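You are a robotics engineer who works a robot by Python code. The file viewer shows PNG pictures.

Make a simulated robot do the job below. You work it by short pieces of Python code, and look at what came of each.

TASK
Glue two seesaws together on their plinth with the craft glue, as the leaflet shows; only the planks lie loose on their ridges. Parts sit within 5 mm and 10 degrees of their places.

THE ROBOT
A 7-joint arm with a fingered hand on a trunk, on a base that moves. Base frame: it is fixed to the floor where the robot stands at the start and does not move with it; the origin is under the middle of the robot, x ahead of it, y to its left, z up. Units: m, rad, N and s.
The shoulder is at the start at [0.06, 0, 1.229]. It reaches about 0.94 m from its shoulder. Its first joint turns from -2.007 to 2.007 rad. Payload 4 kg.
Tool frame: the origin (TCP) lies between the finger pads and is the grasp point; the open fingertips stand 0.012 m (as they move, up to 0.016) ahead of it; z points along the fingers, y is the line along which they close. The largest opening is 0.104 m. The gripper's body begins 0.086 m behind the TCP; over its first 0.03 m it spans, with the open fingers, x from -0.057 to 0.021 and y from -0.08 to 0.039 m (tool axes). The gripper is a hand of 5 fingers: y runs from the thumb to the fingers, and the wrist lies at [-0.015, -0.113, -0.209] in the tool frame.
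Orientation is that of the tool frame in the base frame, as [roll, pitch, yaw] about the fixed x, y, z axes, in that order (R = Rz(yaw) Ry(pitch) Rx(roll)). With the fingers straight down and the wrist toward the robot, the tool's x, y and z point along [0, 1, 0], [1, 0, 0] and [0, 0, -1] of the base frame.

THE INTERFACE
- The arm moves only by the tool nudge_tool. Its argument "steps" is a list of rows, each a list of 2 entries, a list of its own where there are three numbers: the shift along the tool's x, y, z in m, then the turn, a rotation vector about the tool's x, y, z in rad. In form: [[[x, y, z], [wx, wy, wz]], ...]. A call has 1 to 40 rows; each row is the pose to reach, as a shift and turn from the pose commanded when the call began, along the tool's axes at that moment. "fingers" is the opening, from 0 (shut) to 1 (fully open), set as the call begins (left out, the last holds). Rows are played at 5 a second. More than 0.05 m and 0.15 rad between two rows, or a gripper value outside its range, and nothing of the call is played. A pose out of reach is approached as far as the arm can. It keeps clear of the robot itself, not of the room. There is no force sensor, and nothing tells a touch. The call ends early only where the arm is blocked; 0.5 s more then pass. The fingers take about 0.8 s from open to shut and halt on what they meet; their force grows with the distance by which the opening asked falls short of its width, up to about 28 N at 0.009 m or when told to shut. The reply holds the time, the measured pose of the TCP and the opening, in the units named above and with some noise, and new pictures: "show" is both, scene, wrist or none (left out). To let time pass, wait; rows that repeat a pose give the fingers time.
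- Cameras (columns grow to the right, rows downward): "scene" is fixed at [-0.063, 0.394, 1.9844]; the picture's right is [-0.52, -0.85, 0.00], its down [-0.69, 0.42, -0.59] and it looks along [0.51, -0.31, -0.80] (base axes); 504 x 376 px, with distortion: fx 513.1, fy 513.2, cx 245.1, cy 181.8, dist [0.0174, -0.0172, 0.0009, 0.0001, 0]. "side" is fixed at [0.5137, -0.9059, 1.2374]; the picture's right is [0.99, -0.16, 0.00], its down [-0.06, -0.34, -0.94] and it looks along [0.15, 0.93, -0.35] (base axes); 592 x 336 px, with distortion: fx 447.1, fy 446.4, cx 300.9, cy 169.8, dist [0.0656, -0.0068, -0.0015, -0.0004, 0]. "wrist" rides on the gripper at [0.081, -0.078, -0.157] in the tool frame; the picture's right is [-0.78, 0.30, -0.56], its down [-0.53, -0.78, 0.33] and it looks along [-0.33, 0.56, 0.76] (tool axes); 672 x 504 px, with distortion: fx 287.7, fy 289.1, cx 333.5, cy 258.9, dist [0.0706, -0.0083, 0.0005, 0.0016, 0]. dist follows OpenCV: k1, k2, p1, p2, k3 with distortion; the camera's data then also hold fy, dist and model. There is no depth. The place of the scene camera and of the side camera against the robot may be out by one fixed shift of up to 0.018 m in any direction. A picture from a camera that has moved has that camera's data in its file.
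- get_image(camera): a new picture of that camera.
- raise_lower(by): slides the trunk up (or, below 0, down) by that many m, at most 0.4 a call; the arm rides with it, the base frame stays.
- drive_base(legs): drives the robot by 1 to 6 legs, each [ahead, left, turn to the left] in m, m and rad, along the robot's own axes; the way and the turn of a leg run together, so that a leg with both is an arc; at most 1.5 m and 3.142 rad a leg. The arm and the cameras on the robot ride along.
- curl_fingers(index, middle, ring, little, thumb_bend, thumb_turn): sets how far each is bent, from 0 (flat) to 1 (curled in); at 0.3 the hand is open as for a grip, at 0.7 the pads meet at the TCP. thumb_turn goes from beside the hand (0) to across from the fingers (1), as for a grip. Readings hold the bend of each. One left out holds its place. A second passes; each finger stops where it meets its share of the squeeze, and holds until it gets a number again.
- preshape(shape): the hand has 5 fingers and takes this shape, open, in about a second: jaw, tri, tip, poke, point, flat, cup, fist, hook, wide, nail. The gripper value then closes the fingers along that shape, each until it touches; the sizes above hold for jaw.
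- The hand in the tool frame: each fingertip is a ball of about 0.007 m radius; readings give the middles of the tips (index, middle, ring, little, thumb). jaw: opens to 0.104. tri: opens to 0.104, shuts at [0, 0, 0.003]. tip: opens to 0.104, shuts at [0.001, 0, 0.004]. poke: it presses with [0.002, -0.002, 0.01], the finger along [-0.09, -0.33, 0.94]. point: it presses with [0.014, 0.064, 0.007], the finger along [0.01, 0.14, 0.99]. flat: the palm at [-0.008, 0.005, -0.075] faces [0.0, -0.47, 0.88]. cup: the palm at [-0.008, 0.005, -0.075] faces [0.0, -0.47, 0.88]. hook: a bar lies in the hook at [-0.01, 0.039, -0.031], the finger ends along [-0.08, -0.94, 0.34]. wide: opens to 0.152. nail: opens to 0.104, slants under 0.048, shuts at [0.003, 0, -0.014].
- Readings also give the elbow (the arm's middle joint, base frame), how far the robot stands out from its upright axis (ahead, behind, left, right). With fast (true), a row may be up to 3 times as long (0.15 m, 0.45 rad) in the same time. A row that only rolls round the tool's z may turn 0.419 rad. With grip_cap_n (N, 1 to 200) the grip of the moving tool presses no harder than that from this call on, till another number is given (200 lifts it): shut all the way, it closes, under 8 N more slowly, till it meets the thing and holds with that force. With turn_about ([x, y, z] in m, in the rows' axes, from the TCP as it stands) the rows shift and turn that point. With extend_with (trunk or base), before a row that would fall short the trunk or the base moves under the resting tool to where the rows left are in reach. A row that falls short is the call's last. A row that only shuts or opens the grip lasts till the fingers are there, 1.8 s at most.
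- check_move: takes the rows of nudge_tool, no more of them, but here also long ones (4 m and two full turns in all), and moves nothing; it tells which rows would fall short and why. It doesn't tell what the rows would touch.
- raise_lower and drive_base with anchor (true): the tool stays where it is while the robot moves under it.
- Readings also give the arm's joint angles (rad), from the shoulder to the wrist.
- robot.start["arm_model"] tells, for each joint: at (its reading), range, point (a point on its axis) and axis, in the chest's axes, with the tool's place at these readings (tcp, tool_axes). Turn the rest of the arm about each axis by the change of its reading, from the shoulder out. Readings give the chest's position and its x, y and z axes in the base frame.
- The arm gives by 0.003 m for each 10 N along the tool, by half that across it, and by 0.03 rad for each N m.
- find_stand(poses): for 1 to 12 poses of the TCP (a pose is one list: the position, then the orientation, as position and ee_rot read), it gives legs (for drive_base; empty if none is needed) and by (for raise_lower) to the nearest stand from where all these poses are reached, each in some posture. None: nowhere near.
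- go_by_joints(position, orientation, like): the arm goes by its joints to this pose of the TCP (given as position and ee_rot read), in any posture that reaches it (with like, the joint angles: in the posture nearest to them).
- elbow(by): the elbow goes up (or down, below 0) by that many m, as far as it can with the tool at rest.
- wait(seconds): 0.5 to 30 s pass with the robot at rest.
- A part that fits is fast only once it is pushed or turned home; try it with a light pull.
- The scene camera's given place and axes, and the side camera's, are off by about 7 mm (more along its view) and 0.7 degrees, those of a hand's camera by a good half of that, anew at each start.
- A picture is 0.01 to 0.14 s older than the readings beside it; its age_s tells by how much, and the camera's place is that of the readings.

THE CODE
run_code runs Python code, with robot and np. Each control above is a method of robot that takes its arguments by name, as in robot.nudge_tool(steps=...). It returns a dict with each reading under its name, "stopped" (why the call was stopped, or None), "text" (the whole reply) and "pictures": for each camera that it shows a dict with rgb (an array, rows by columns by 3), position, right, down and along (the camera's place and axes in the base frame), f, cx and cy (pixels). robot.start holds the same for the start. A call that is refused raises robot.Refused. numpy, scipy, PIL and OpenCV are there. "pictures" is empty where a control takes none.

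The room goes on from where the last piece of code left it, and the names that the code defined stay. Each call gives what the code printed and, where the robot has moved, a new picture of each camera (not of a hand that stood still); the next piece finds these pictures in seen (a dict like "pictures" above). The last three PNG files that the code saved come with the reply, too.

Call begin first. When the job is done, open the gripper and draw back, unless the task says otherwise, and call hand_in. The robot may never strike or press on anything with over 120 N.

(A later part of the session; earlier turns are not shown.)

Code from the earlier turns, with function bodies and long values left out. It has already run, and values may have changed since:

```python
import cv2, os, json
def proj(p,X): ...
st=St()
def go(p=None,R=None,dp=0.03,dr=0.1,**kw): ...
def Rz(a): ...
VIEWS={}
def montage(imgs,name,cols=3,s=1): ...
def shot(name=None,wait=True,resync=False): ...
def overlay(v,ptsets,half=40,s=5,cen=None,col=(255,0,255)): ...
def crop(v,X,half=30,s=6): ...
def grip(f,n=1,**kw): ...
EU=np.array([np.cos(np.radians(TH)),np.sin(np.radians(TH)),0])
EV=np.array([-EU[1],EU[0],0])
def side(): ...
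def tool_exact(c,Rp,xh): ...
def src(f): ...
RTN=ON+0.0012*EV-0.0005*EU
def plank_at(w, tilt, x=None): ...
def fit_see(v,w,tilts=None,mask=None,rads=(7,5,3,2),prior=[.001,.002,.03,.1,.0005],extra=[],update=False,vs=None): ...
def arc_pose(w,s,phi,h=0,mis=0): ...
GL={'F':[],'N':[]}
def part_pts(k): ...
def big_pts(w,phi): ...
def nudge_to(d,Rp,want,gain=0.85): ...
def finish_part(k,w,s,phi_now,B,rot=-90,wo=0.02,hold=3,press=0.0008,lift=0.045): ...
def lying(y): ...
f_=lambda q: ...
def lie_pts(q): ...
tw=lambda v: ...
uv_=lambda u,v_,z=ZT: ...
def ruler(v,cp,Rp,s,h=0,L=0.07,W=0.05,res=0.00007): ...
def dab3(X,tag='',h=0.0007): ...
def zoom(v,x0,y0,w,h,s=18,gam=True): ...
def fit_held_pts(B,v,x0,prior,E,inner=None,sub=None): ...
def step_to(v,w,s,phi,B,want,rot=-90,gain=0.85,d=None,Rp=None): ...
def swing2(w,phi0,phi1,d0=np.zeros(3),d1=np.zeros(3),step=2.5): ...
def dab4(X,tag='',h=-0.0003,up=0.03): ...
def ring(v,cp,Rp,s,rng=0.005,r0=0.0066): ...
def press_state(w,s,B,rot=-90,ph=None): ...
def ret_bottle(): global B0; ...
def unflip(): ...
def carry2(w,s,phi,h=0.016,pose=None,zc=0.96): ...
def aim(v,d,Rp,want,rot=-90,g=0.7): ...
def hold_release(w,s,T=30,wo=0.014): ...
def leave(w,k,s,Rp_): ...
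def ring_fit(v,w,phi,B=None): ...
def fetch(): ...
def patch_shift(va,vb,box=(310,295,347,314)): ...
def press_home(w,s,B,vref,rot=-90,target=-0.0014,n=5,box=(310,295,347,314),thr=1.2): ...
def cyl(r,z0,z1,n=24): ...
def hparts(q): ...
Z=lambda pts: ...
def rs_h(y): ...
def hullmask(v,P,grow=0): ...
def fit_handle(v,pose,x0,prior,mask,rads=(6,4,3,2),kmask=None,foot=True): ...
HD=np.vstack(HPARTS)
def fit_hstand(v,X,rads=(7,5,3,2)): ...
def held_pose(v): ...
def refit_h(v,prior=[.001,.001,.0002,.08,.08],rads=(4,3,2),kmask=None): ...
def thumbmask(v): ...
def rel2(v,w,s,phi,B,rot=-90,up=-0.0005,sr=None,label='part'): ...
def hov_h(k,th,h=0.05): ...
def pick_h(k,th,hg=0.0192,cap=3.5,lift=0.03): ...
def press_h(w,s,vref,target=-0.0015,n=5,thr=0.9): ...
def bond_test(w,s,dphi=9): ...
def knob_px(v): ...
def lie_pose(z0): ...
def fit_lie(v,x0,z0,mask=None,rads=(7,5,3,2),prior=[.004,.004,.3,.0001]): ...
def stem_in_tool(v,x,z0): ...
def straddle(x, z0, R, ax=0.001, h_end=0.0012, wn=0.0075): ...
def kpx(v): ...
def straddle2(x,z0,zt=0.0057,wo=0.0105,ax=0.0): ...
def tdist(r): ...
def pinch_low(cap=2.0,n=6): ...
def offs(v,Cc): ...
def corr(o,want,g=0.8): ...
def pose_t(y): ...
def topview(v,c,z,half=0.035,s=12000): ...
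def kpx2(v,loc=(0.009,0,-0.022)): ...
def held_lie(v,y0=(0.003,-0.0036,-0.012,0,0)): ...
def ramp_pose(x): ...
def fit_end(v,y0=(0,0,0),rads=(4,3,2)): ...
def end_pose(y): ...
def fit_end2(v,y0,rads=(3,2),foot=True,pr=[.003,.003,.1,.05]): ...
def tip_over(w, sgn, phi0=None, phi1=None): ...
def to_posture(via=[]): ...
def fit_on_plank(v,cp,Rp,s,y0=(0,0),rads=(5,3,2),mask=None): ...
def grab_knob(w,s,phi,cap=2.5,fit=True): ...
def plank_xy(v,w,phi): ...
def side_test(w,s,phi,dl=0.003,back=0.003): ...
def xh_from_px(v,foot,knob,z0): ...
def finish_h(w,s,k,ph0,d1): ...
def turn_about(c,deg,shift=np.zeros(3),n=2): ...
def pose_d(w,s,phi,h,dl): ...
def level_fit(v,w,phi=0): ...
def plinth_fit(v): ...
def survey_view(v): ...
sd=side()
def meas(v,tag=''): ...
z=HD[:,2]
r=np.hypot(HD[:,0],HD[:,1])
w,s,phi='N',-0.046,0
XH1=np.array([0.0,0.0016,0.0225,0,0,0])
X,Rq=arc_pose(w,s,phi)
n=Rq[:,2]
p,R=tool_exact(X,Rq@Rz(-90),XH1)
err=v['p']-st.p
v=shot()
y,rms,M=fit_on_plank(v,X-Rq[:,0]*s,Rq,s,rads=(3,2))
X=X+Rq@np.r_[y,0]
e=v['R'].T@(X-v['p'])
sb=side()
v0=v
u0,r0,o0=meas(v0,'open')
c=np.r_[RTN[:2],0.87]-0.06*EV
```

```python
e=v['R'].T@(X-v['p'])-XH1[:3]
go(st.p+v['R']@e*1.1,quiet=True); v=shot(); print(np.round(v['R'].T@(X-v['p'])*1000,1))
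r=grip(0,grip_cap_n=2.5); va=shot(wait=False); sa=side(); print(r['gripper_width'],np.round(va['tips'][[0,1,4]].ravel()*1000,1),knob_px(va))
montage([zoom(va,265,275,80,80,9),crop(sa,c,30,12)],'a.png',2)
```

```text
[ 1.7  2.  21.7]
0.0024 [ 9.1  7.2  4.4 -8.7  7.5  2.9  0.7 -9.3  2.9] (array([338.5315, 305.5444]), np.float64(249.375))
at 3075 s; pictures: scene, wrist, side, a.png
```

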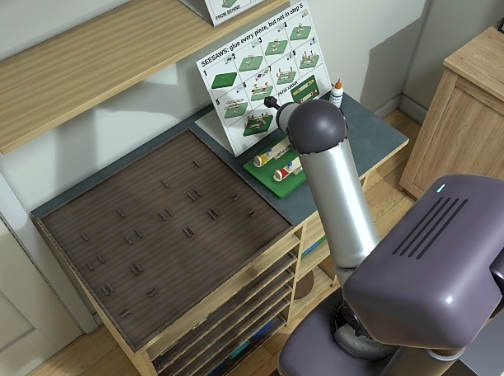

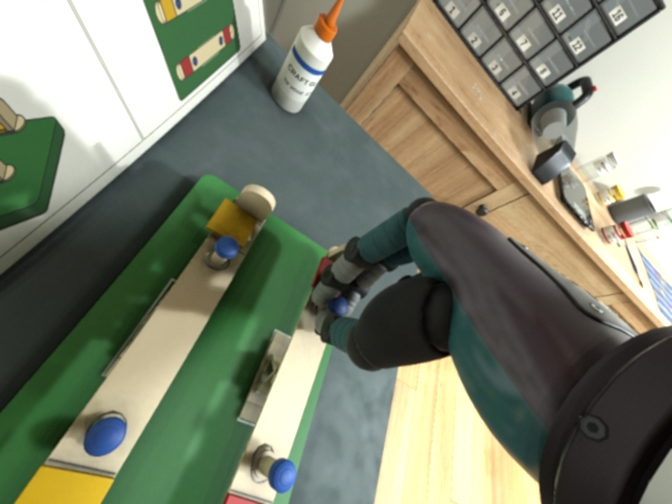

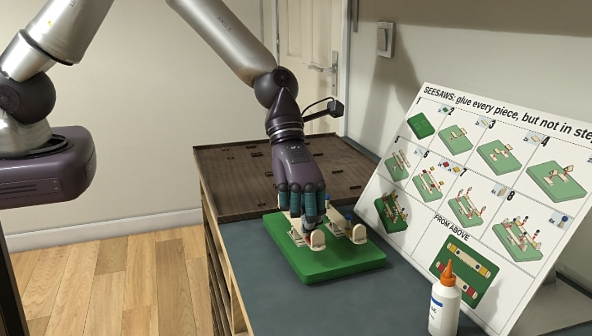

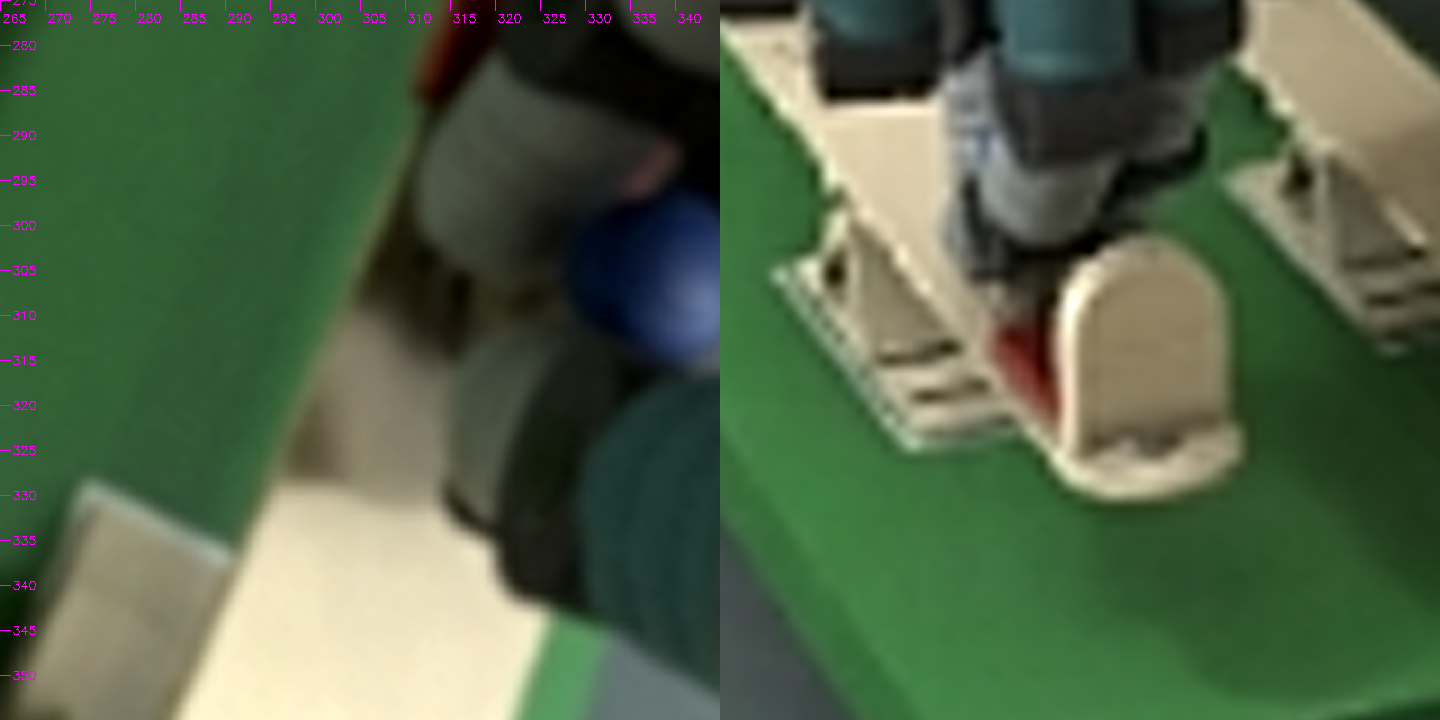

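```python
ua,ra,oa=meas(va,'held')
x,(cp,Rp)=fit_see(ua,'N',tilts=(0,-3,-6),extra=big_pts('N',-2),prior=[.0005,.003,.05,.1,.00003],rads=(6,4,3,2))
c2=np.r_[RTN[:2],0.868]
montage([crop(sd,c2,42,10),crop(sa,c2,42,10),zoom(v0,220,300,110,204,4,gam=False),zoom(va,220,300,110,204,4,gam=False)],'a.png',2)
```

```text
plinth shift [-0.3 -1.5  0.8] yaw -0.08 [(345, 0.23)]
F along -0.3 across -2.2 yaw 0.1 tilt -0.0 up 0.0 [(206, 0.21)]
N along -0.8 across -0.8 yaw -0.9 tilt -0.0 up -0.0 [(142, 0.35)]
held F along -0.3 across -2.2 yaw 0.11 dz -0.0 tilt? 0.0 right end across -2.7 left end -1.6
held N along -0.8 across -0.8 yaw -0.85 dz -0.0 tilt? -0.0 right end across -2.5 left end 0.8
N along -0.7 across -0.8 yaw 1.6 tilt -5.7 up -0.0 [(142, 0.11)]
at 3075 s; pictures: a.png
```

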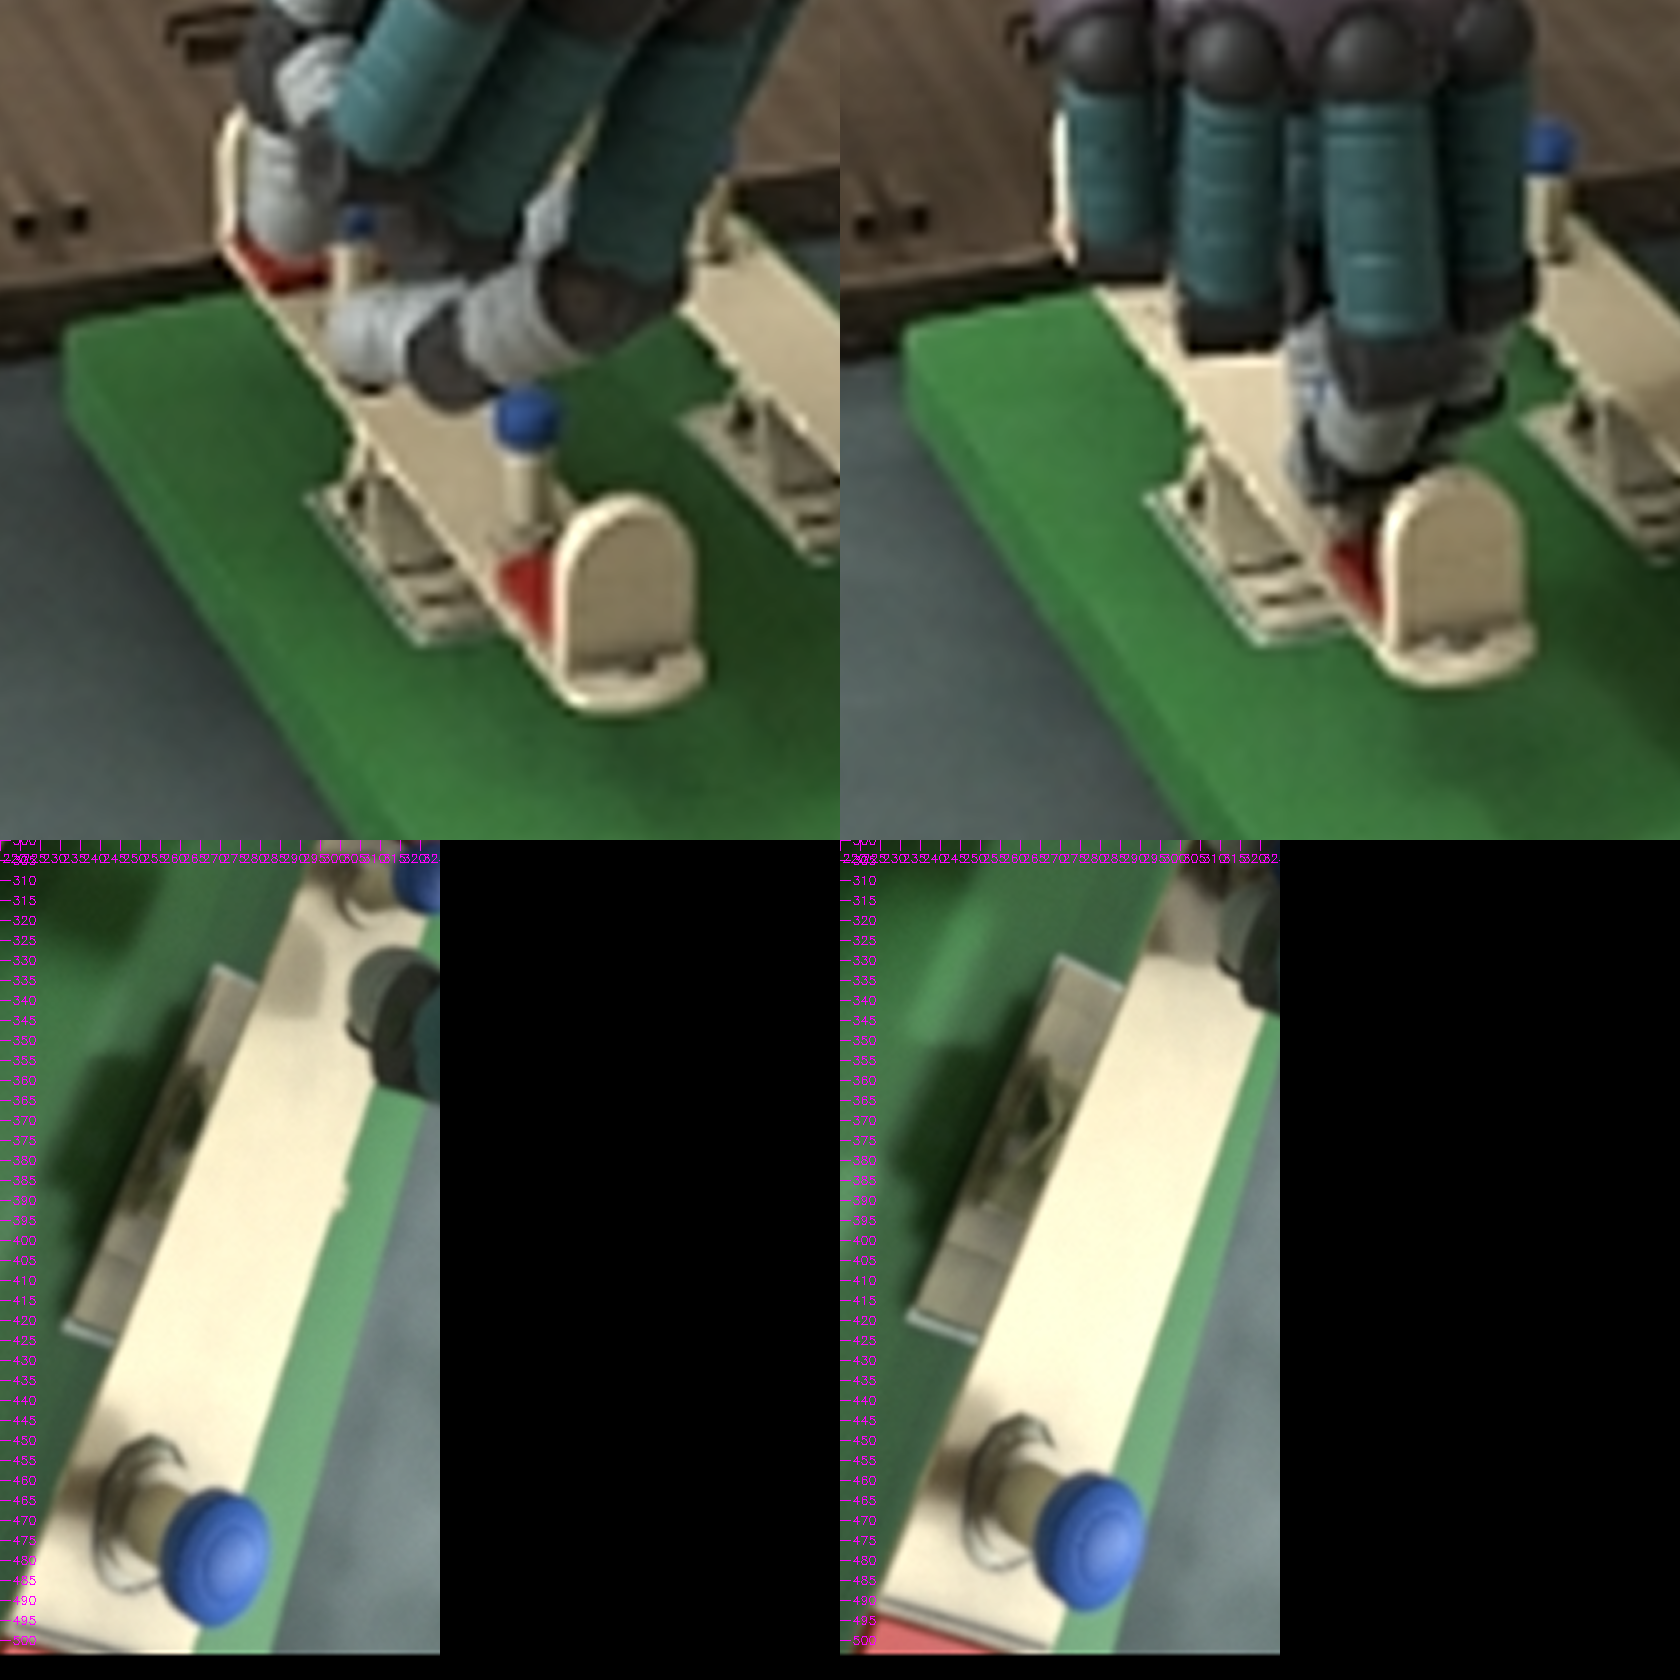

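```python
def endz(a,b,X,h=7):
    # px shift of a patch around X between side pictures a and b
    uv=np.round(proj(a,X[None])[0]).astype(int); g=lambda q:cv2.cvtColor(q['rgb'],cv2.COLOR_RGB2GRAY).astype('f4')
    A=g(a)[uv[1]-h:uv[1]+h+1,uv[0]-h:uv[0]+h+1]; B=g(b)[uv[1]-h-5:uv[1]+h+6,uv[0]-h-5:uv[0]+h+6]
    A=cv2.resize(A,None,fx=8,fy=8,interpolation=cv2.INTER_CUBIC); B=cv2.resize(B,None,fx=8,fy=8,interpolation=cv2.INTER_CUBIC)
    m=cv2.matchTemplate(B,A,cv2.TM_CCOEFF_NORMED); _,mx,_,l=cv2.minMaxLoc(m); return np.array(l)/8-5,round(mx,2)
cN,RN=plank_at('N',0); XR=cN-0.094*RN[:,0]
print('now',endz(sd,sa,XR))
ims=[crop(sa,c2,42,8)]
for dz in (0.0015,0.0012):
    go(st.p-[0,0,dz],dp=0.001,quiet=True); vb=shot(); sb=side(); print(np.round(vb['p'],4),endz(sd,sb,XR),knob_px(vb)); ims.append(crop(sb,c2,42,8))
ub,rb,ob=meas(vb,'lowered')
montage(ims+[crop(sd,c2,42,8)],'a.png',2)
```

```text
now (array([-0.875, -2.625]), 0.97)
[ 0.6415 -0.2547  0.8898] (array([-0.75 , -2.375]), 0.97) (array([338.4793, 305.5605]), np.float64(246.0625))
[ 0.641  -0.2546  0.8891] (array([-0.5 , -1.75]), 0.97) (array([338.5335, 305.5167]), np.float64(243.625))
plinth shift [ 0.1 -1.7  0.7] yaw -0.08 [(357, 0.25)]
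F along -0.2 across -2.1 yaw 0.1 tilt -0.0 up 0.0 [(206, 0.18)]
N along -0.8 across 0.8 yaw -1.0 tilt -0.0 up -0.0 [(129, 0.42)]
lowered F along -0.2 across -2.1 yaw 0.10 dz -0.0 tilt? 0.0 right end across -2.7 left end -1.5
lowered N along -0.8 across 0.8 yaw -0.97 dz -0.0 tilt? -0.0 right end across -1.0 left end 2.5
at 3077 s; pictures: scene, wrist, side, a.png
```

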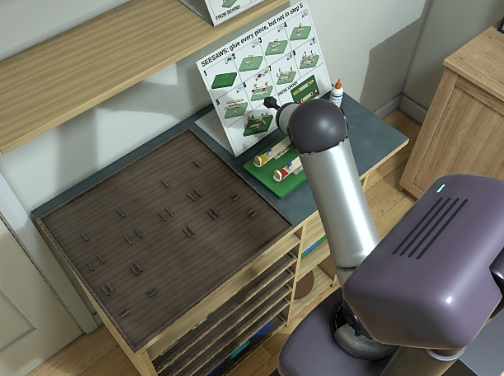

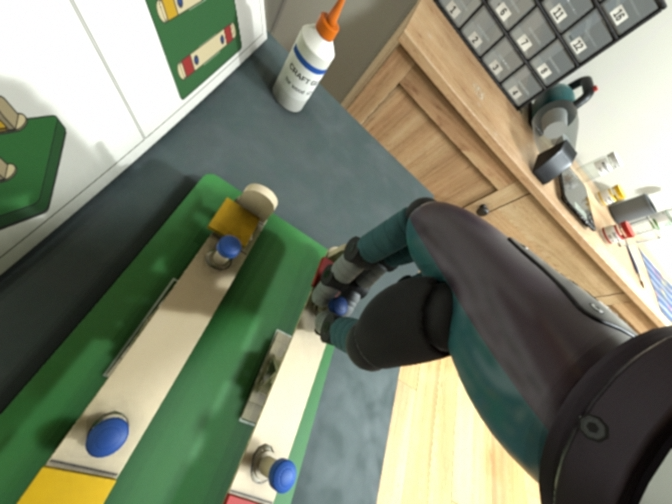

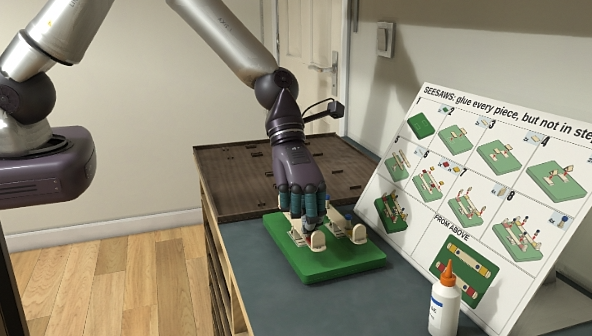

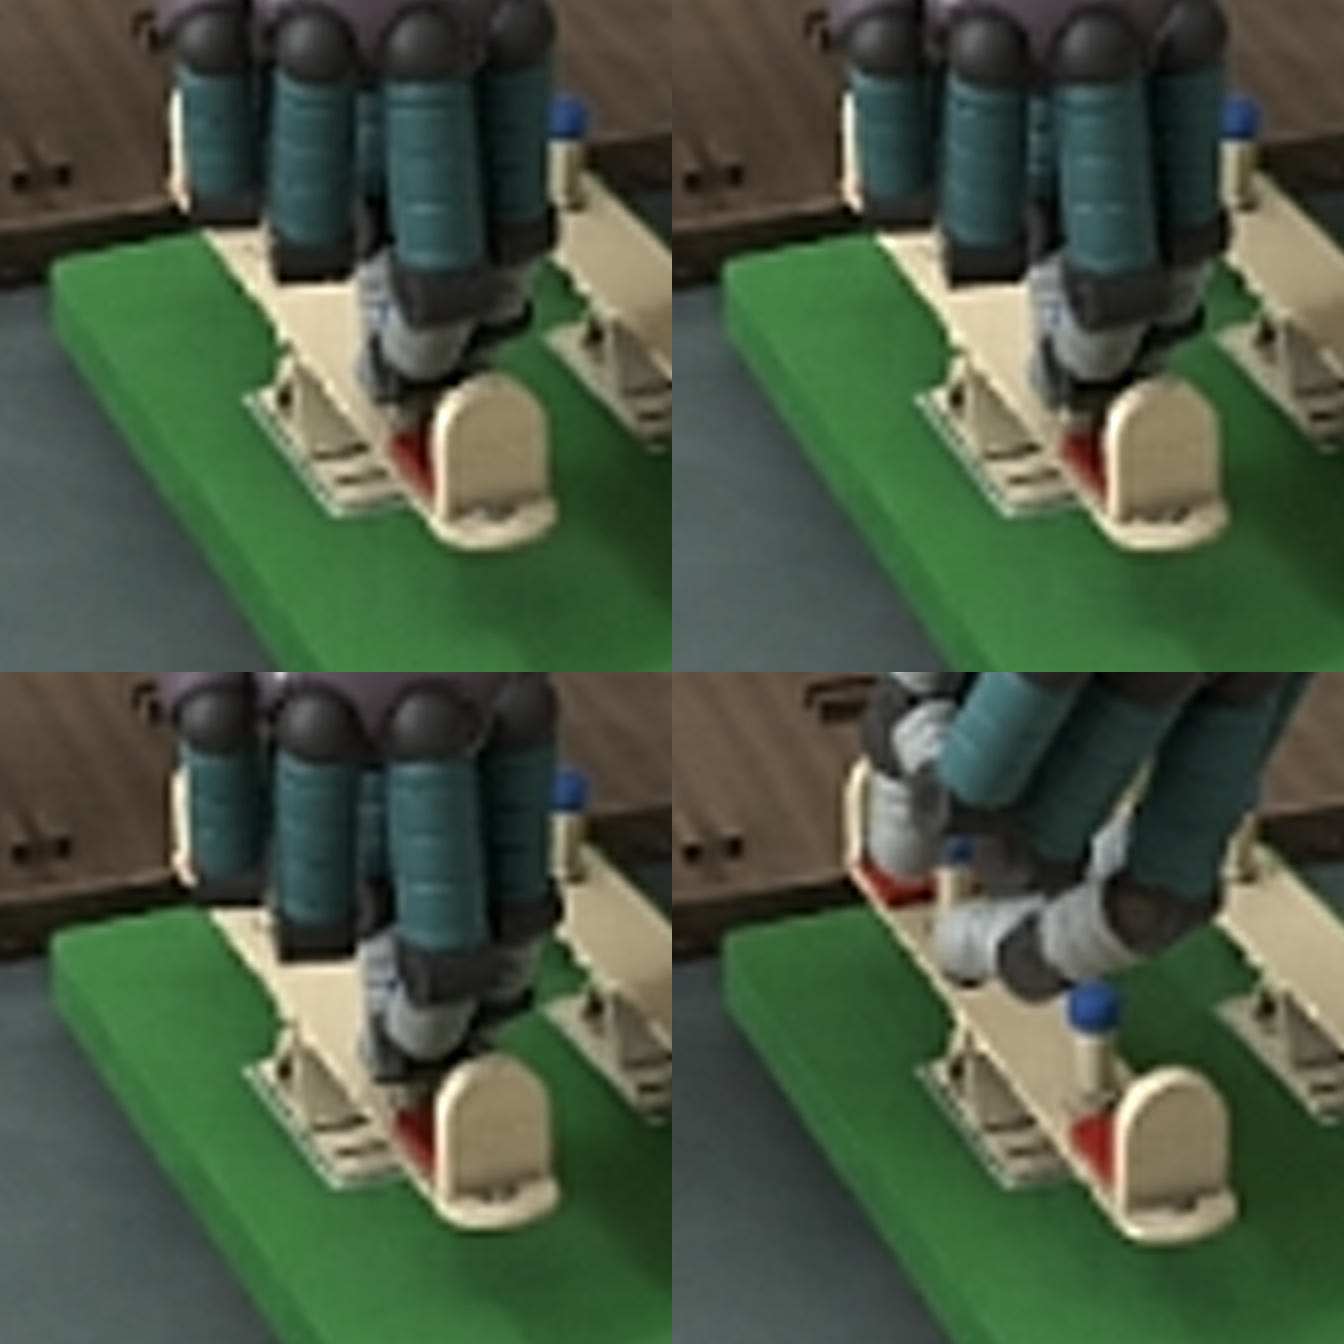

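```python
def lknob(v):
    sub=cv2.resize(v['rgb'][445:503,255:315].astype('f4'),None,fx=4,fy=4,interpolation=cv2.INTER_CUBIC)
    m=((sub[...,2]-sub[...,0])>0.2*sub[...,2]+6); ys,xs=np.nonzero(m); return np.round(np.array([xs.mean(),ys.mean()])/4+[255,445],2),m.sum()/16
print('ref',lknob(va),lknob(vb))
ims=[]
for d in (-0.0018*EU,np.array([0,0,-0.001]),np.array([0,0,-0.001])):
    go(st.p+d,dp=0.001,quiet=True); vb=shot(); sb=side(); print(np.round(vb['p'],4),endz(sd,sb,XR),knob_px(vb),lknob(vb)); ims.append(crop(sb,c2,42,8))
ub,rb,ob=meas(vb,'lowered')
montage(ims+[crop(sd,c2,42,8)],'a.png',2)
```

```text
ref (array([283.79, 476.02]), np.float64(758.875)) (array([283.6 , 476.03]), np.float64(755.25))
[ 0.6396 -0.2541  0.889 ] (array([-1.625, -1.375]), 0.97) (array([338.5397, 305.5075]), np.float64(246.25)) (array([283.93, 476.17]), np.float64(764.6875))
[ 0.6404 -0.2535  0.8873] (array([-1.625, -0.625]), 0.98) (array([338.4781, 305.4533]), np.float64(244.25)) (array([283.93, 476.26]), np.float64(763.875))
[ 0.6392 -0.2547  0.8858] (array([-2.125,  0.125]), 0.98) (array([338.6107, 305.1917]), np.float64(237.625)) (array([284.23, 476.07]), np.float64(772.625))
plinth shift [-0.5 -1.5  0.2] yaw -0.03 [(344, 0.23)]
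F along -0.2 across -2.1 yaw 0.1 tilt -0.0 up 0.0 [(214, 0.19)]
N along -0.8 across -0.4 yaw -1.0 tilt -0.0 up -0.0 [(138, 0.42)]
lowered F along -0.2 across -2.1 yaw 0.14 dz -0.0 tilt? 0.0 right end across -2.6 left end -1.6
lowered N along -0.8 across -0.4 yaw -0.95 dz -0.0 tilt? -0.0 right end across -2.2 left end 1.3
at 3081 s; pictures: scene, wrist, side, a.png
```

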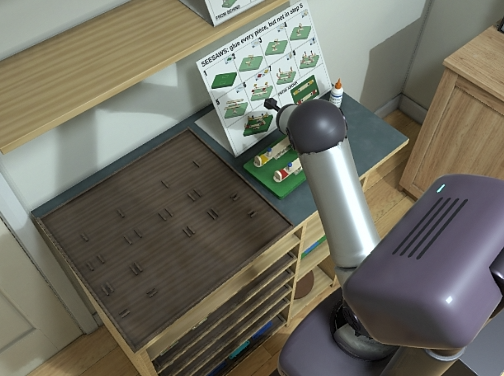

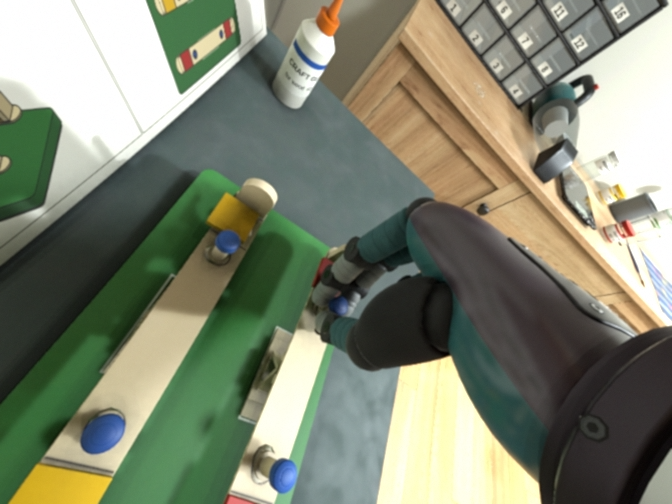

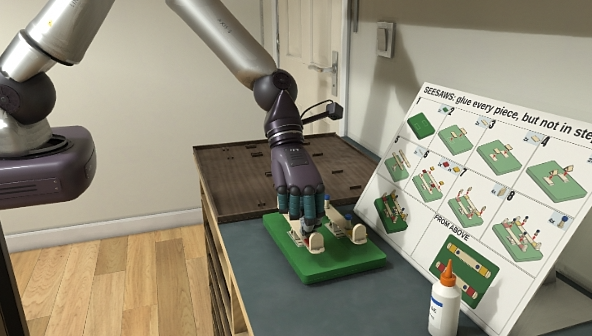

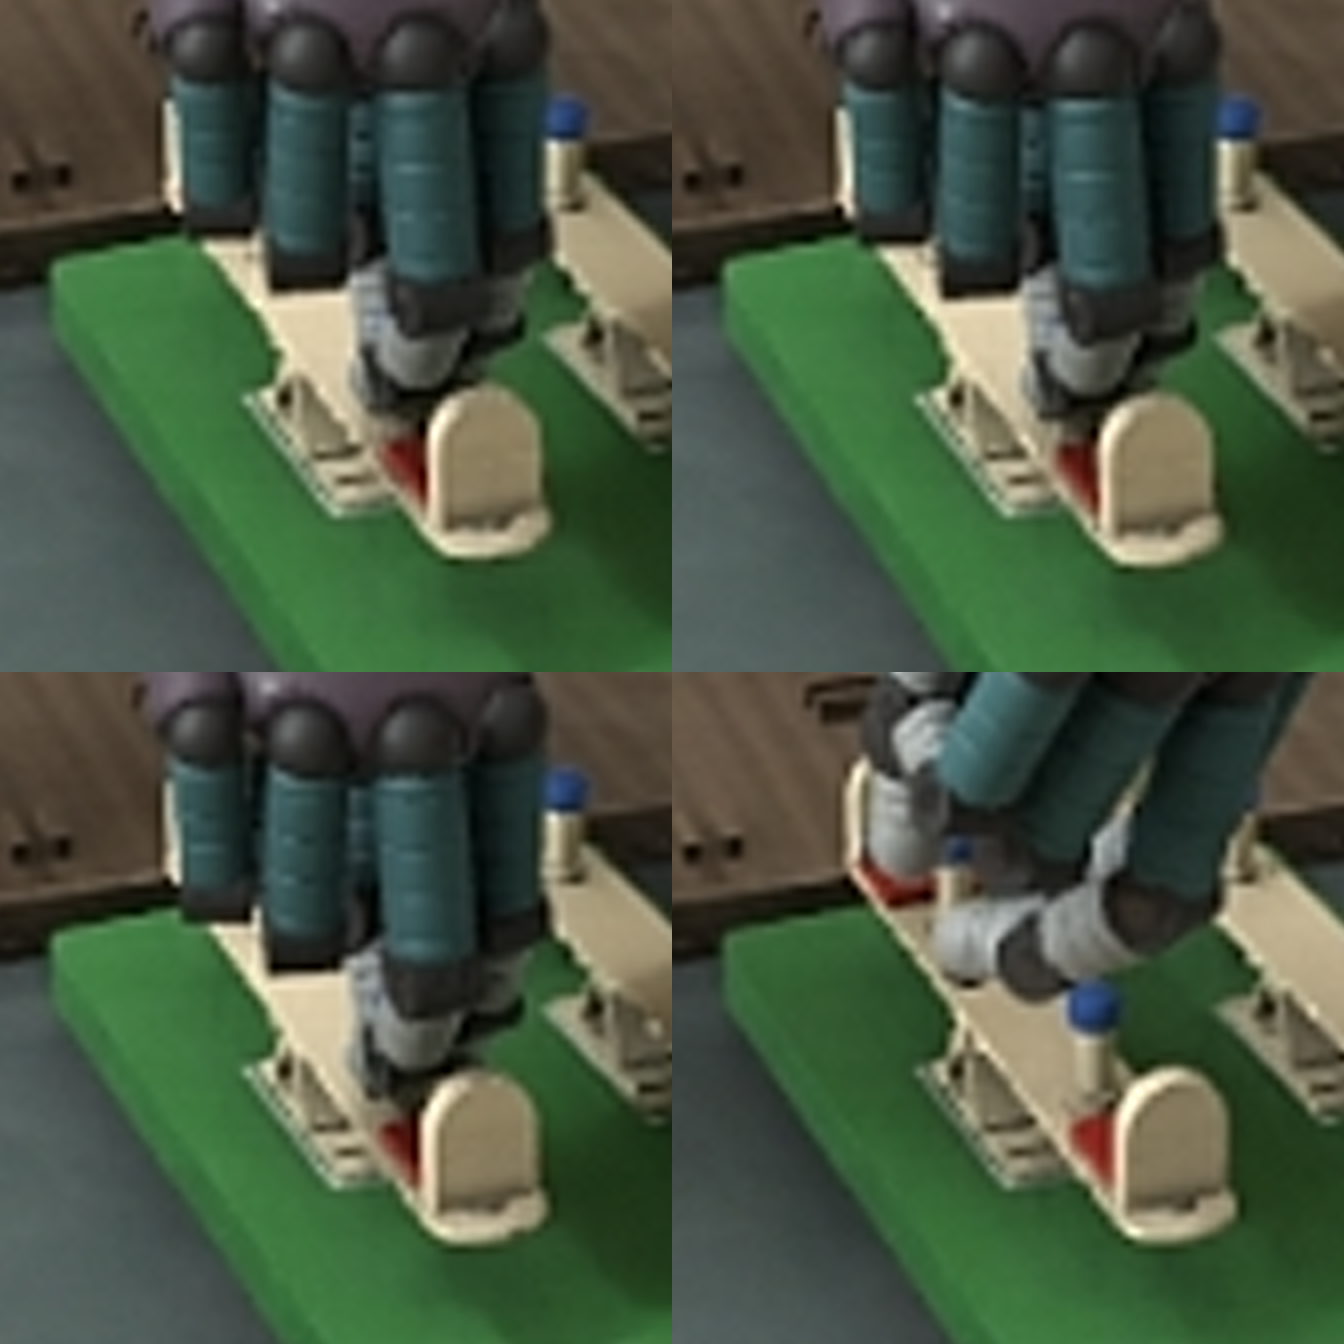

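```python
def wpatch(a,b,uv,h=8,m_=8):
    g=lambda q:q['rgb'][...,0].astype('f4'); uv=np.round(uv).astype(int)
    A=g(a)[uv[1]-h:uv[1]+h+1,uv[0]-h:uv[0]+h+1]; B=g(b)[uv[1]-h-m_:uv[1]+h+m_+1,uv[0]-h-m_:uv[0]+h+m_+1]
    A=cv2.resize(A,None,fx=8,fy=8,interpolation=cv2.INTER_CUBIC); B=cv2.resize(B,None,fx=8,fy=8,interpolation=cv2.INTER_CUBIC)
    m=cv2.matchTemplate(B,A,cv2.TM_CCOEFF_NORMED); _,mx,_,l=cv2.minMaxLoc(m); return np.array(l)/8-m_
vr,sr=vb,sb; p00=st.p.copy(); T=[]
def rep(tag):
    q=shot(); s_=side(); T.append((q,s_))
    print(tag,'hand',np.round((q['p']-vr['p'])@EV*1e3,1),'end',endz(sr,s_,XR)[0],'knob',np.round(knob_px(q)[0]-knob_px(vr)[0],2),'lknob',np.round(lknob(q)[0]-lknob(vr)[0],2),
          'plate',wpatch(vr,q,(241,420),5),'farplate',wpatch(vr,q,(102,371),5),'ridge',wpatch(vr,q,(266,372),7),'w',st.last['gripper_width'])
for d in (0.0012,0.0024,0.0034):
    go(p00+d*EV,dp=0.0012,quiet=True); rep(d)
montage([zoom(a,220,300,110,204,4,gam=False) for a in (vr,T[-1][0])]+[crop(a,c2,42,8) for a in (sr,T[-1][1])],'a.png',2)
```

```text
0.0012 hand 1.5 end [0.   0.25] knob [ 0.24 -0.3 ] lknob [1.6  0.28] plate [ 1. -1.] farplate [ 1.5  -1.25] ridge [ 1.25 -1.25] w 0.003
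0.0024 hand 2.2 end [ 0.375 -0.75 ] knob [ 0.16 -0.31] lknob [ 0.99 -0.01] plate [ 3.375 -3.125] farplate [ 5.75  -3.375] ridge [ 2.875 -2.875] w 0.003
0.0034 hand 2.2 end [ 0.25 -0.75] knob [ 0.18 -0.34] lknob [ 0.85 -0.06] plate [ 3.375 -3.   ] farplate [ 5.75  -3.375] ridge [ 2.75 -2.75] w 0.003
at 3084 s; pictures: scene, wrist, side, a.png
```

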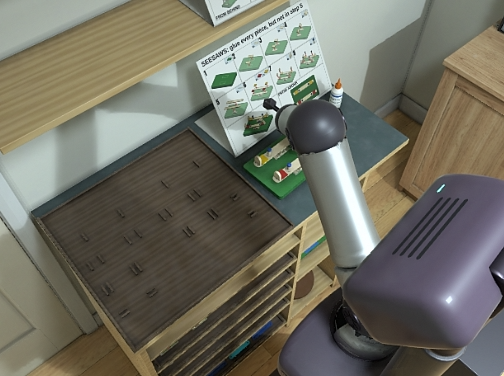

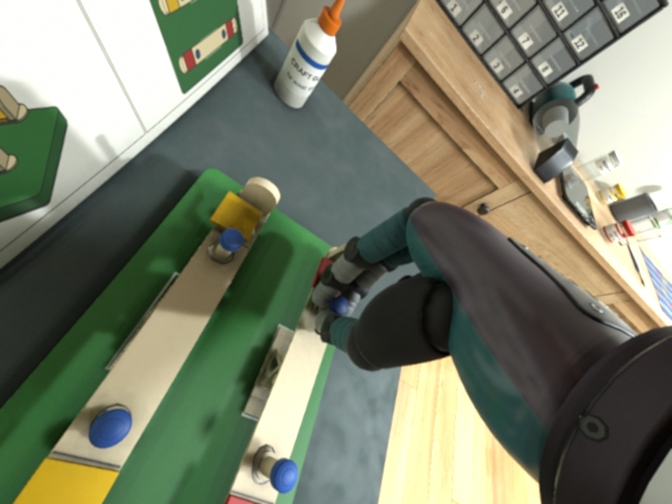

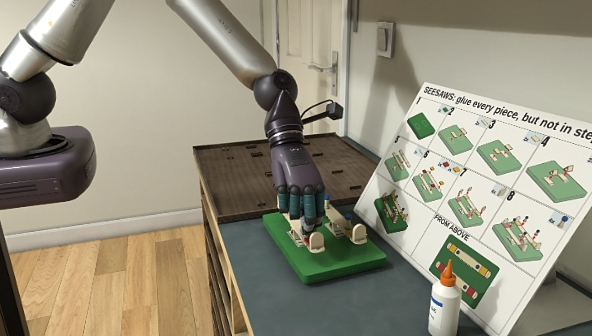

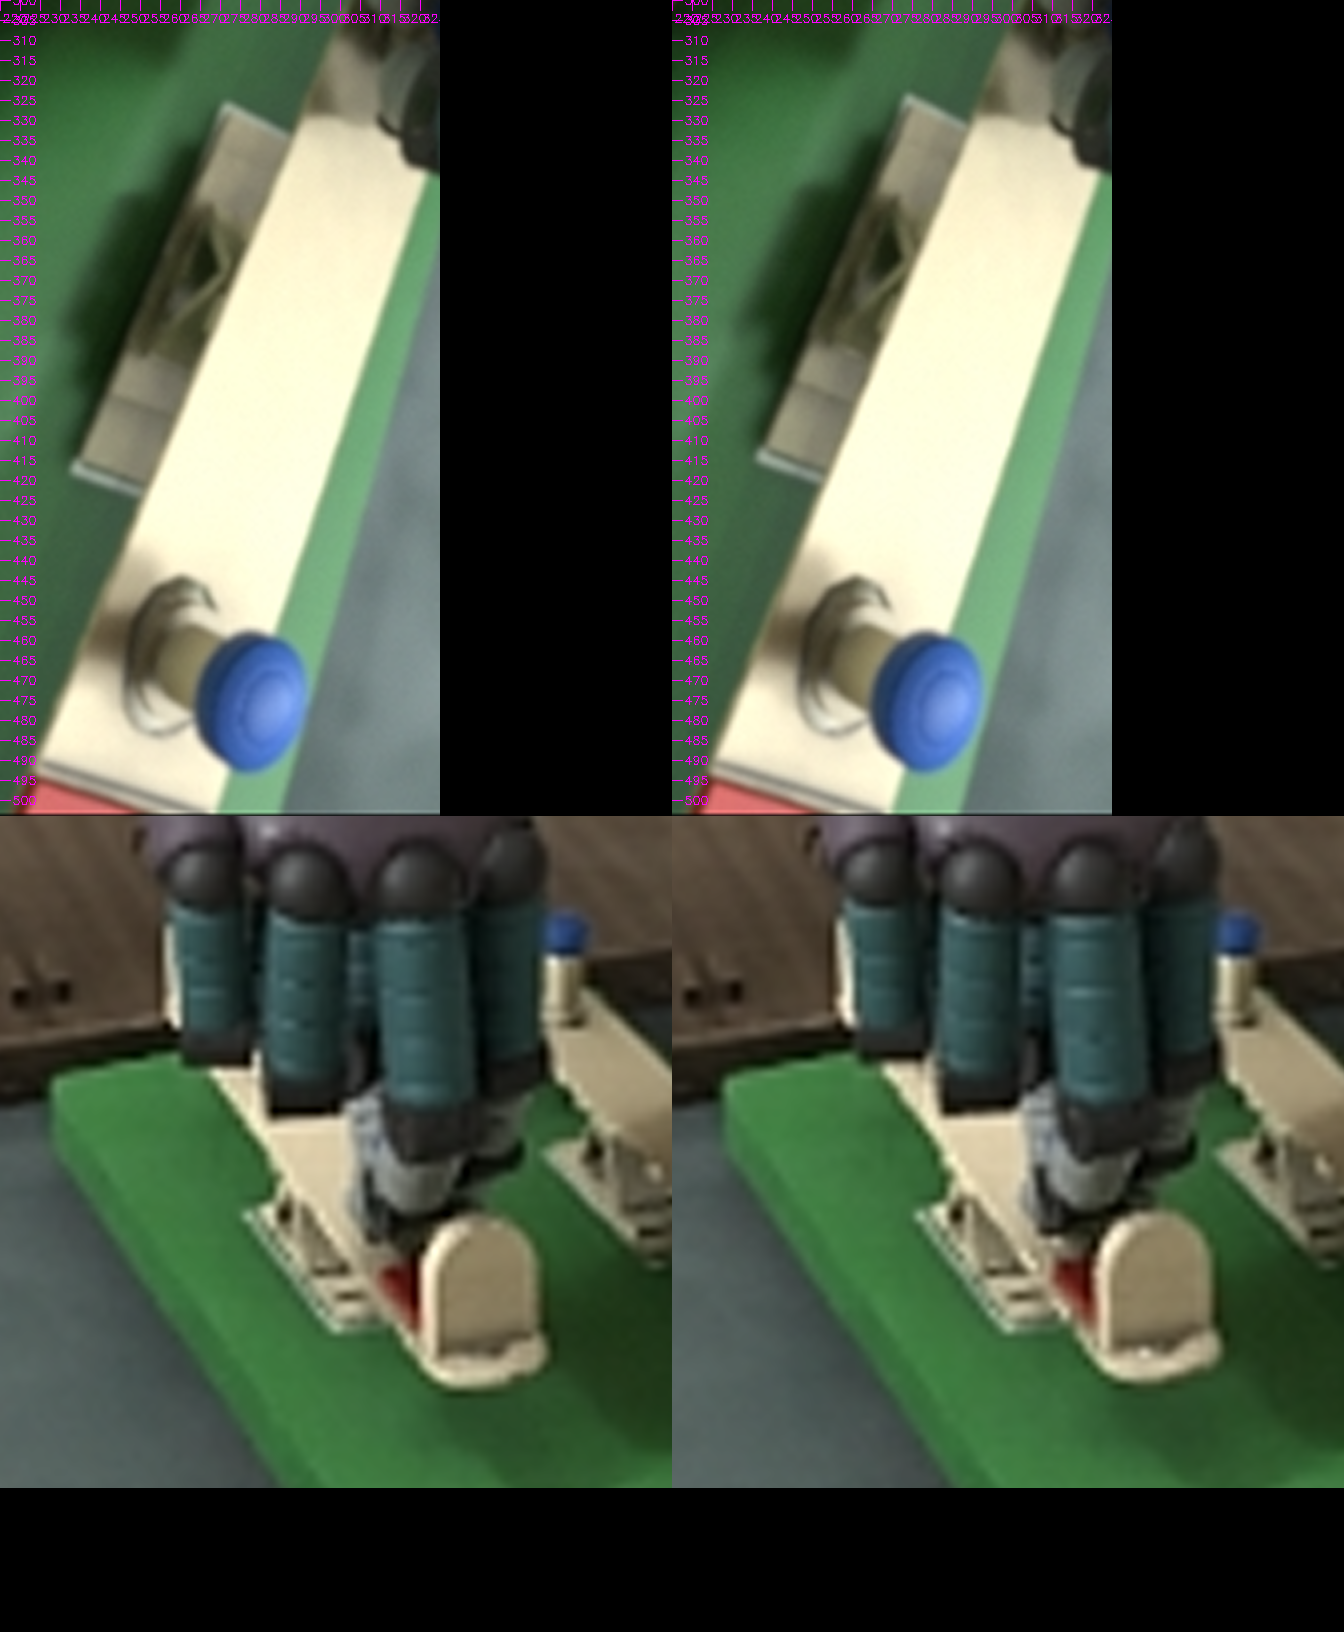

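```python
go(p00+0.0046*EV,dp=0.0012,quiet=True); rep(0.0046)
print(np.round(T[-1][0]['tips'][[0,1,4]].ravel()*1000,1),np.round(vr['tips'][[0,1,4]].ravel()*1000,1))
montage([zoom(a,220,300,110,204,4,gam=False) for a in (T[-2][0],T[-1][0])]+[crop(a,c2,42,8) for a in (T[-2][1],T[-1][1])],'a.png',4)
```

```text
0.0046 hand 3.4 end [-0.375 -1.375] knob [ 0.41 -0.34] lknob [-0.39 -1.25] plate [ 3.25  -5.625] farplate [ 6.125 -6.125] ridge [ 2.5   -4.875] w 0.0028
[ 9.1  7.2  4.4 -9.1  6.6  3.1  0.7 -9.3  2.9] [ 9.1  7.2  4.4 -9.1  6.6  3.1  0.7 -9.3  2.9]
at 3085 s; pictures: scene, wrist, side
```

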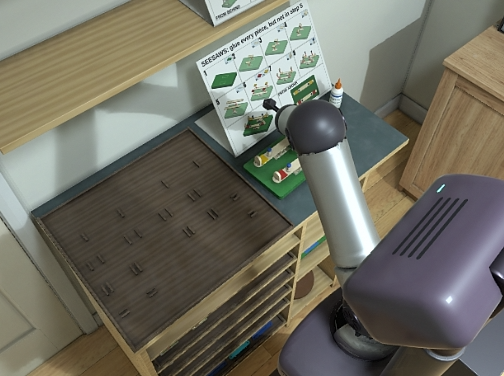

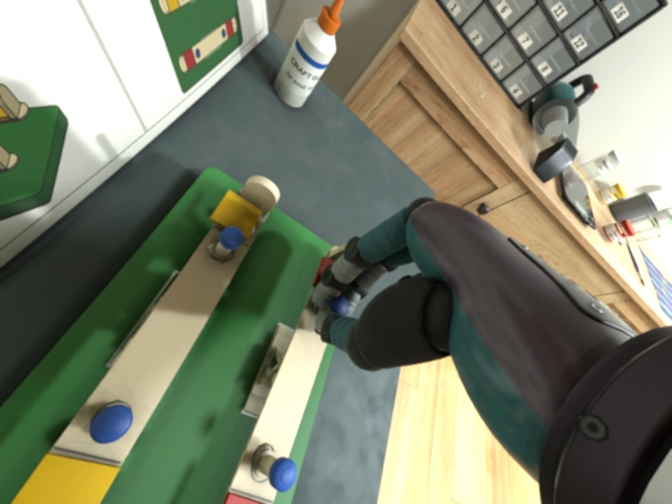

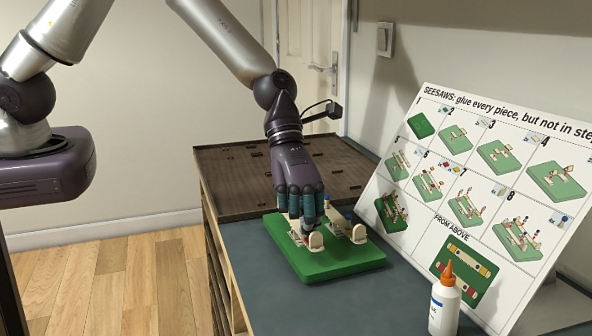

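```python
go(p00+0.0000*EV,dp=0.0015,quiet=True); rep('back')
ub,rb,ob=meas(T[-1][0],'back')
print(endz(sd,T[-1][1],XR))
montage([zoom(a,220,300,110,204,4,gam=False) for a in (vr,T[-1][0])]+[crop(a,c2,42,8) for a in (sr,T[-1][1])],'a.png',2)
```

```text
back hand 0.5 end [-0.25  0.5 ] knob [ 0.43 -0.39] lknob [ 0.09 -0.45] plate [0. 1.] farplate [-0.75   1.125] ridge [0.  0.5] w 0.0028
plinth shift [ 0.4 -1.5  1.1] yaw -0.11 [(345, 0.2)]
F along -0.2 across -2.1 yaw 0.1 tilt -0.0 up 0.0 [(214, 0.19)]
N along -0.8 across -0.1 yaw -1.4 tilt -0.0 up -0.0 [(131, 0.5)]
back F along -0.2 across -2.1 yaw 0.07 dz -0.0 tilt? 0.0 right end across -2.7 left end -1.5
back N along -0.8 across -0.1 yaw -1.35 dz -0.0 tilt? -0.0 right end across -2.3 left end 2.1
(array([-2.5  ,  0.625]), 0.97)
at 3087 s; pictures: scene, wrist, side, a.png
```

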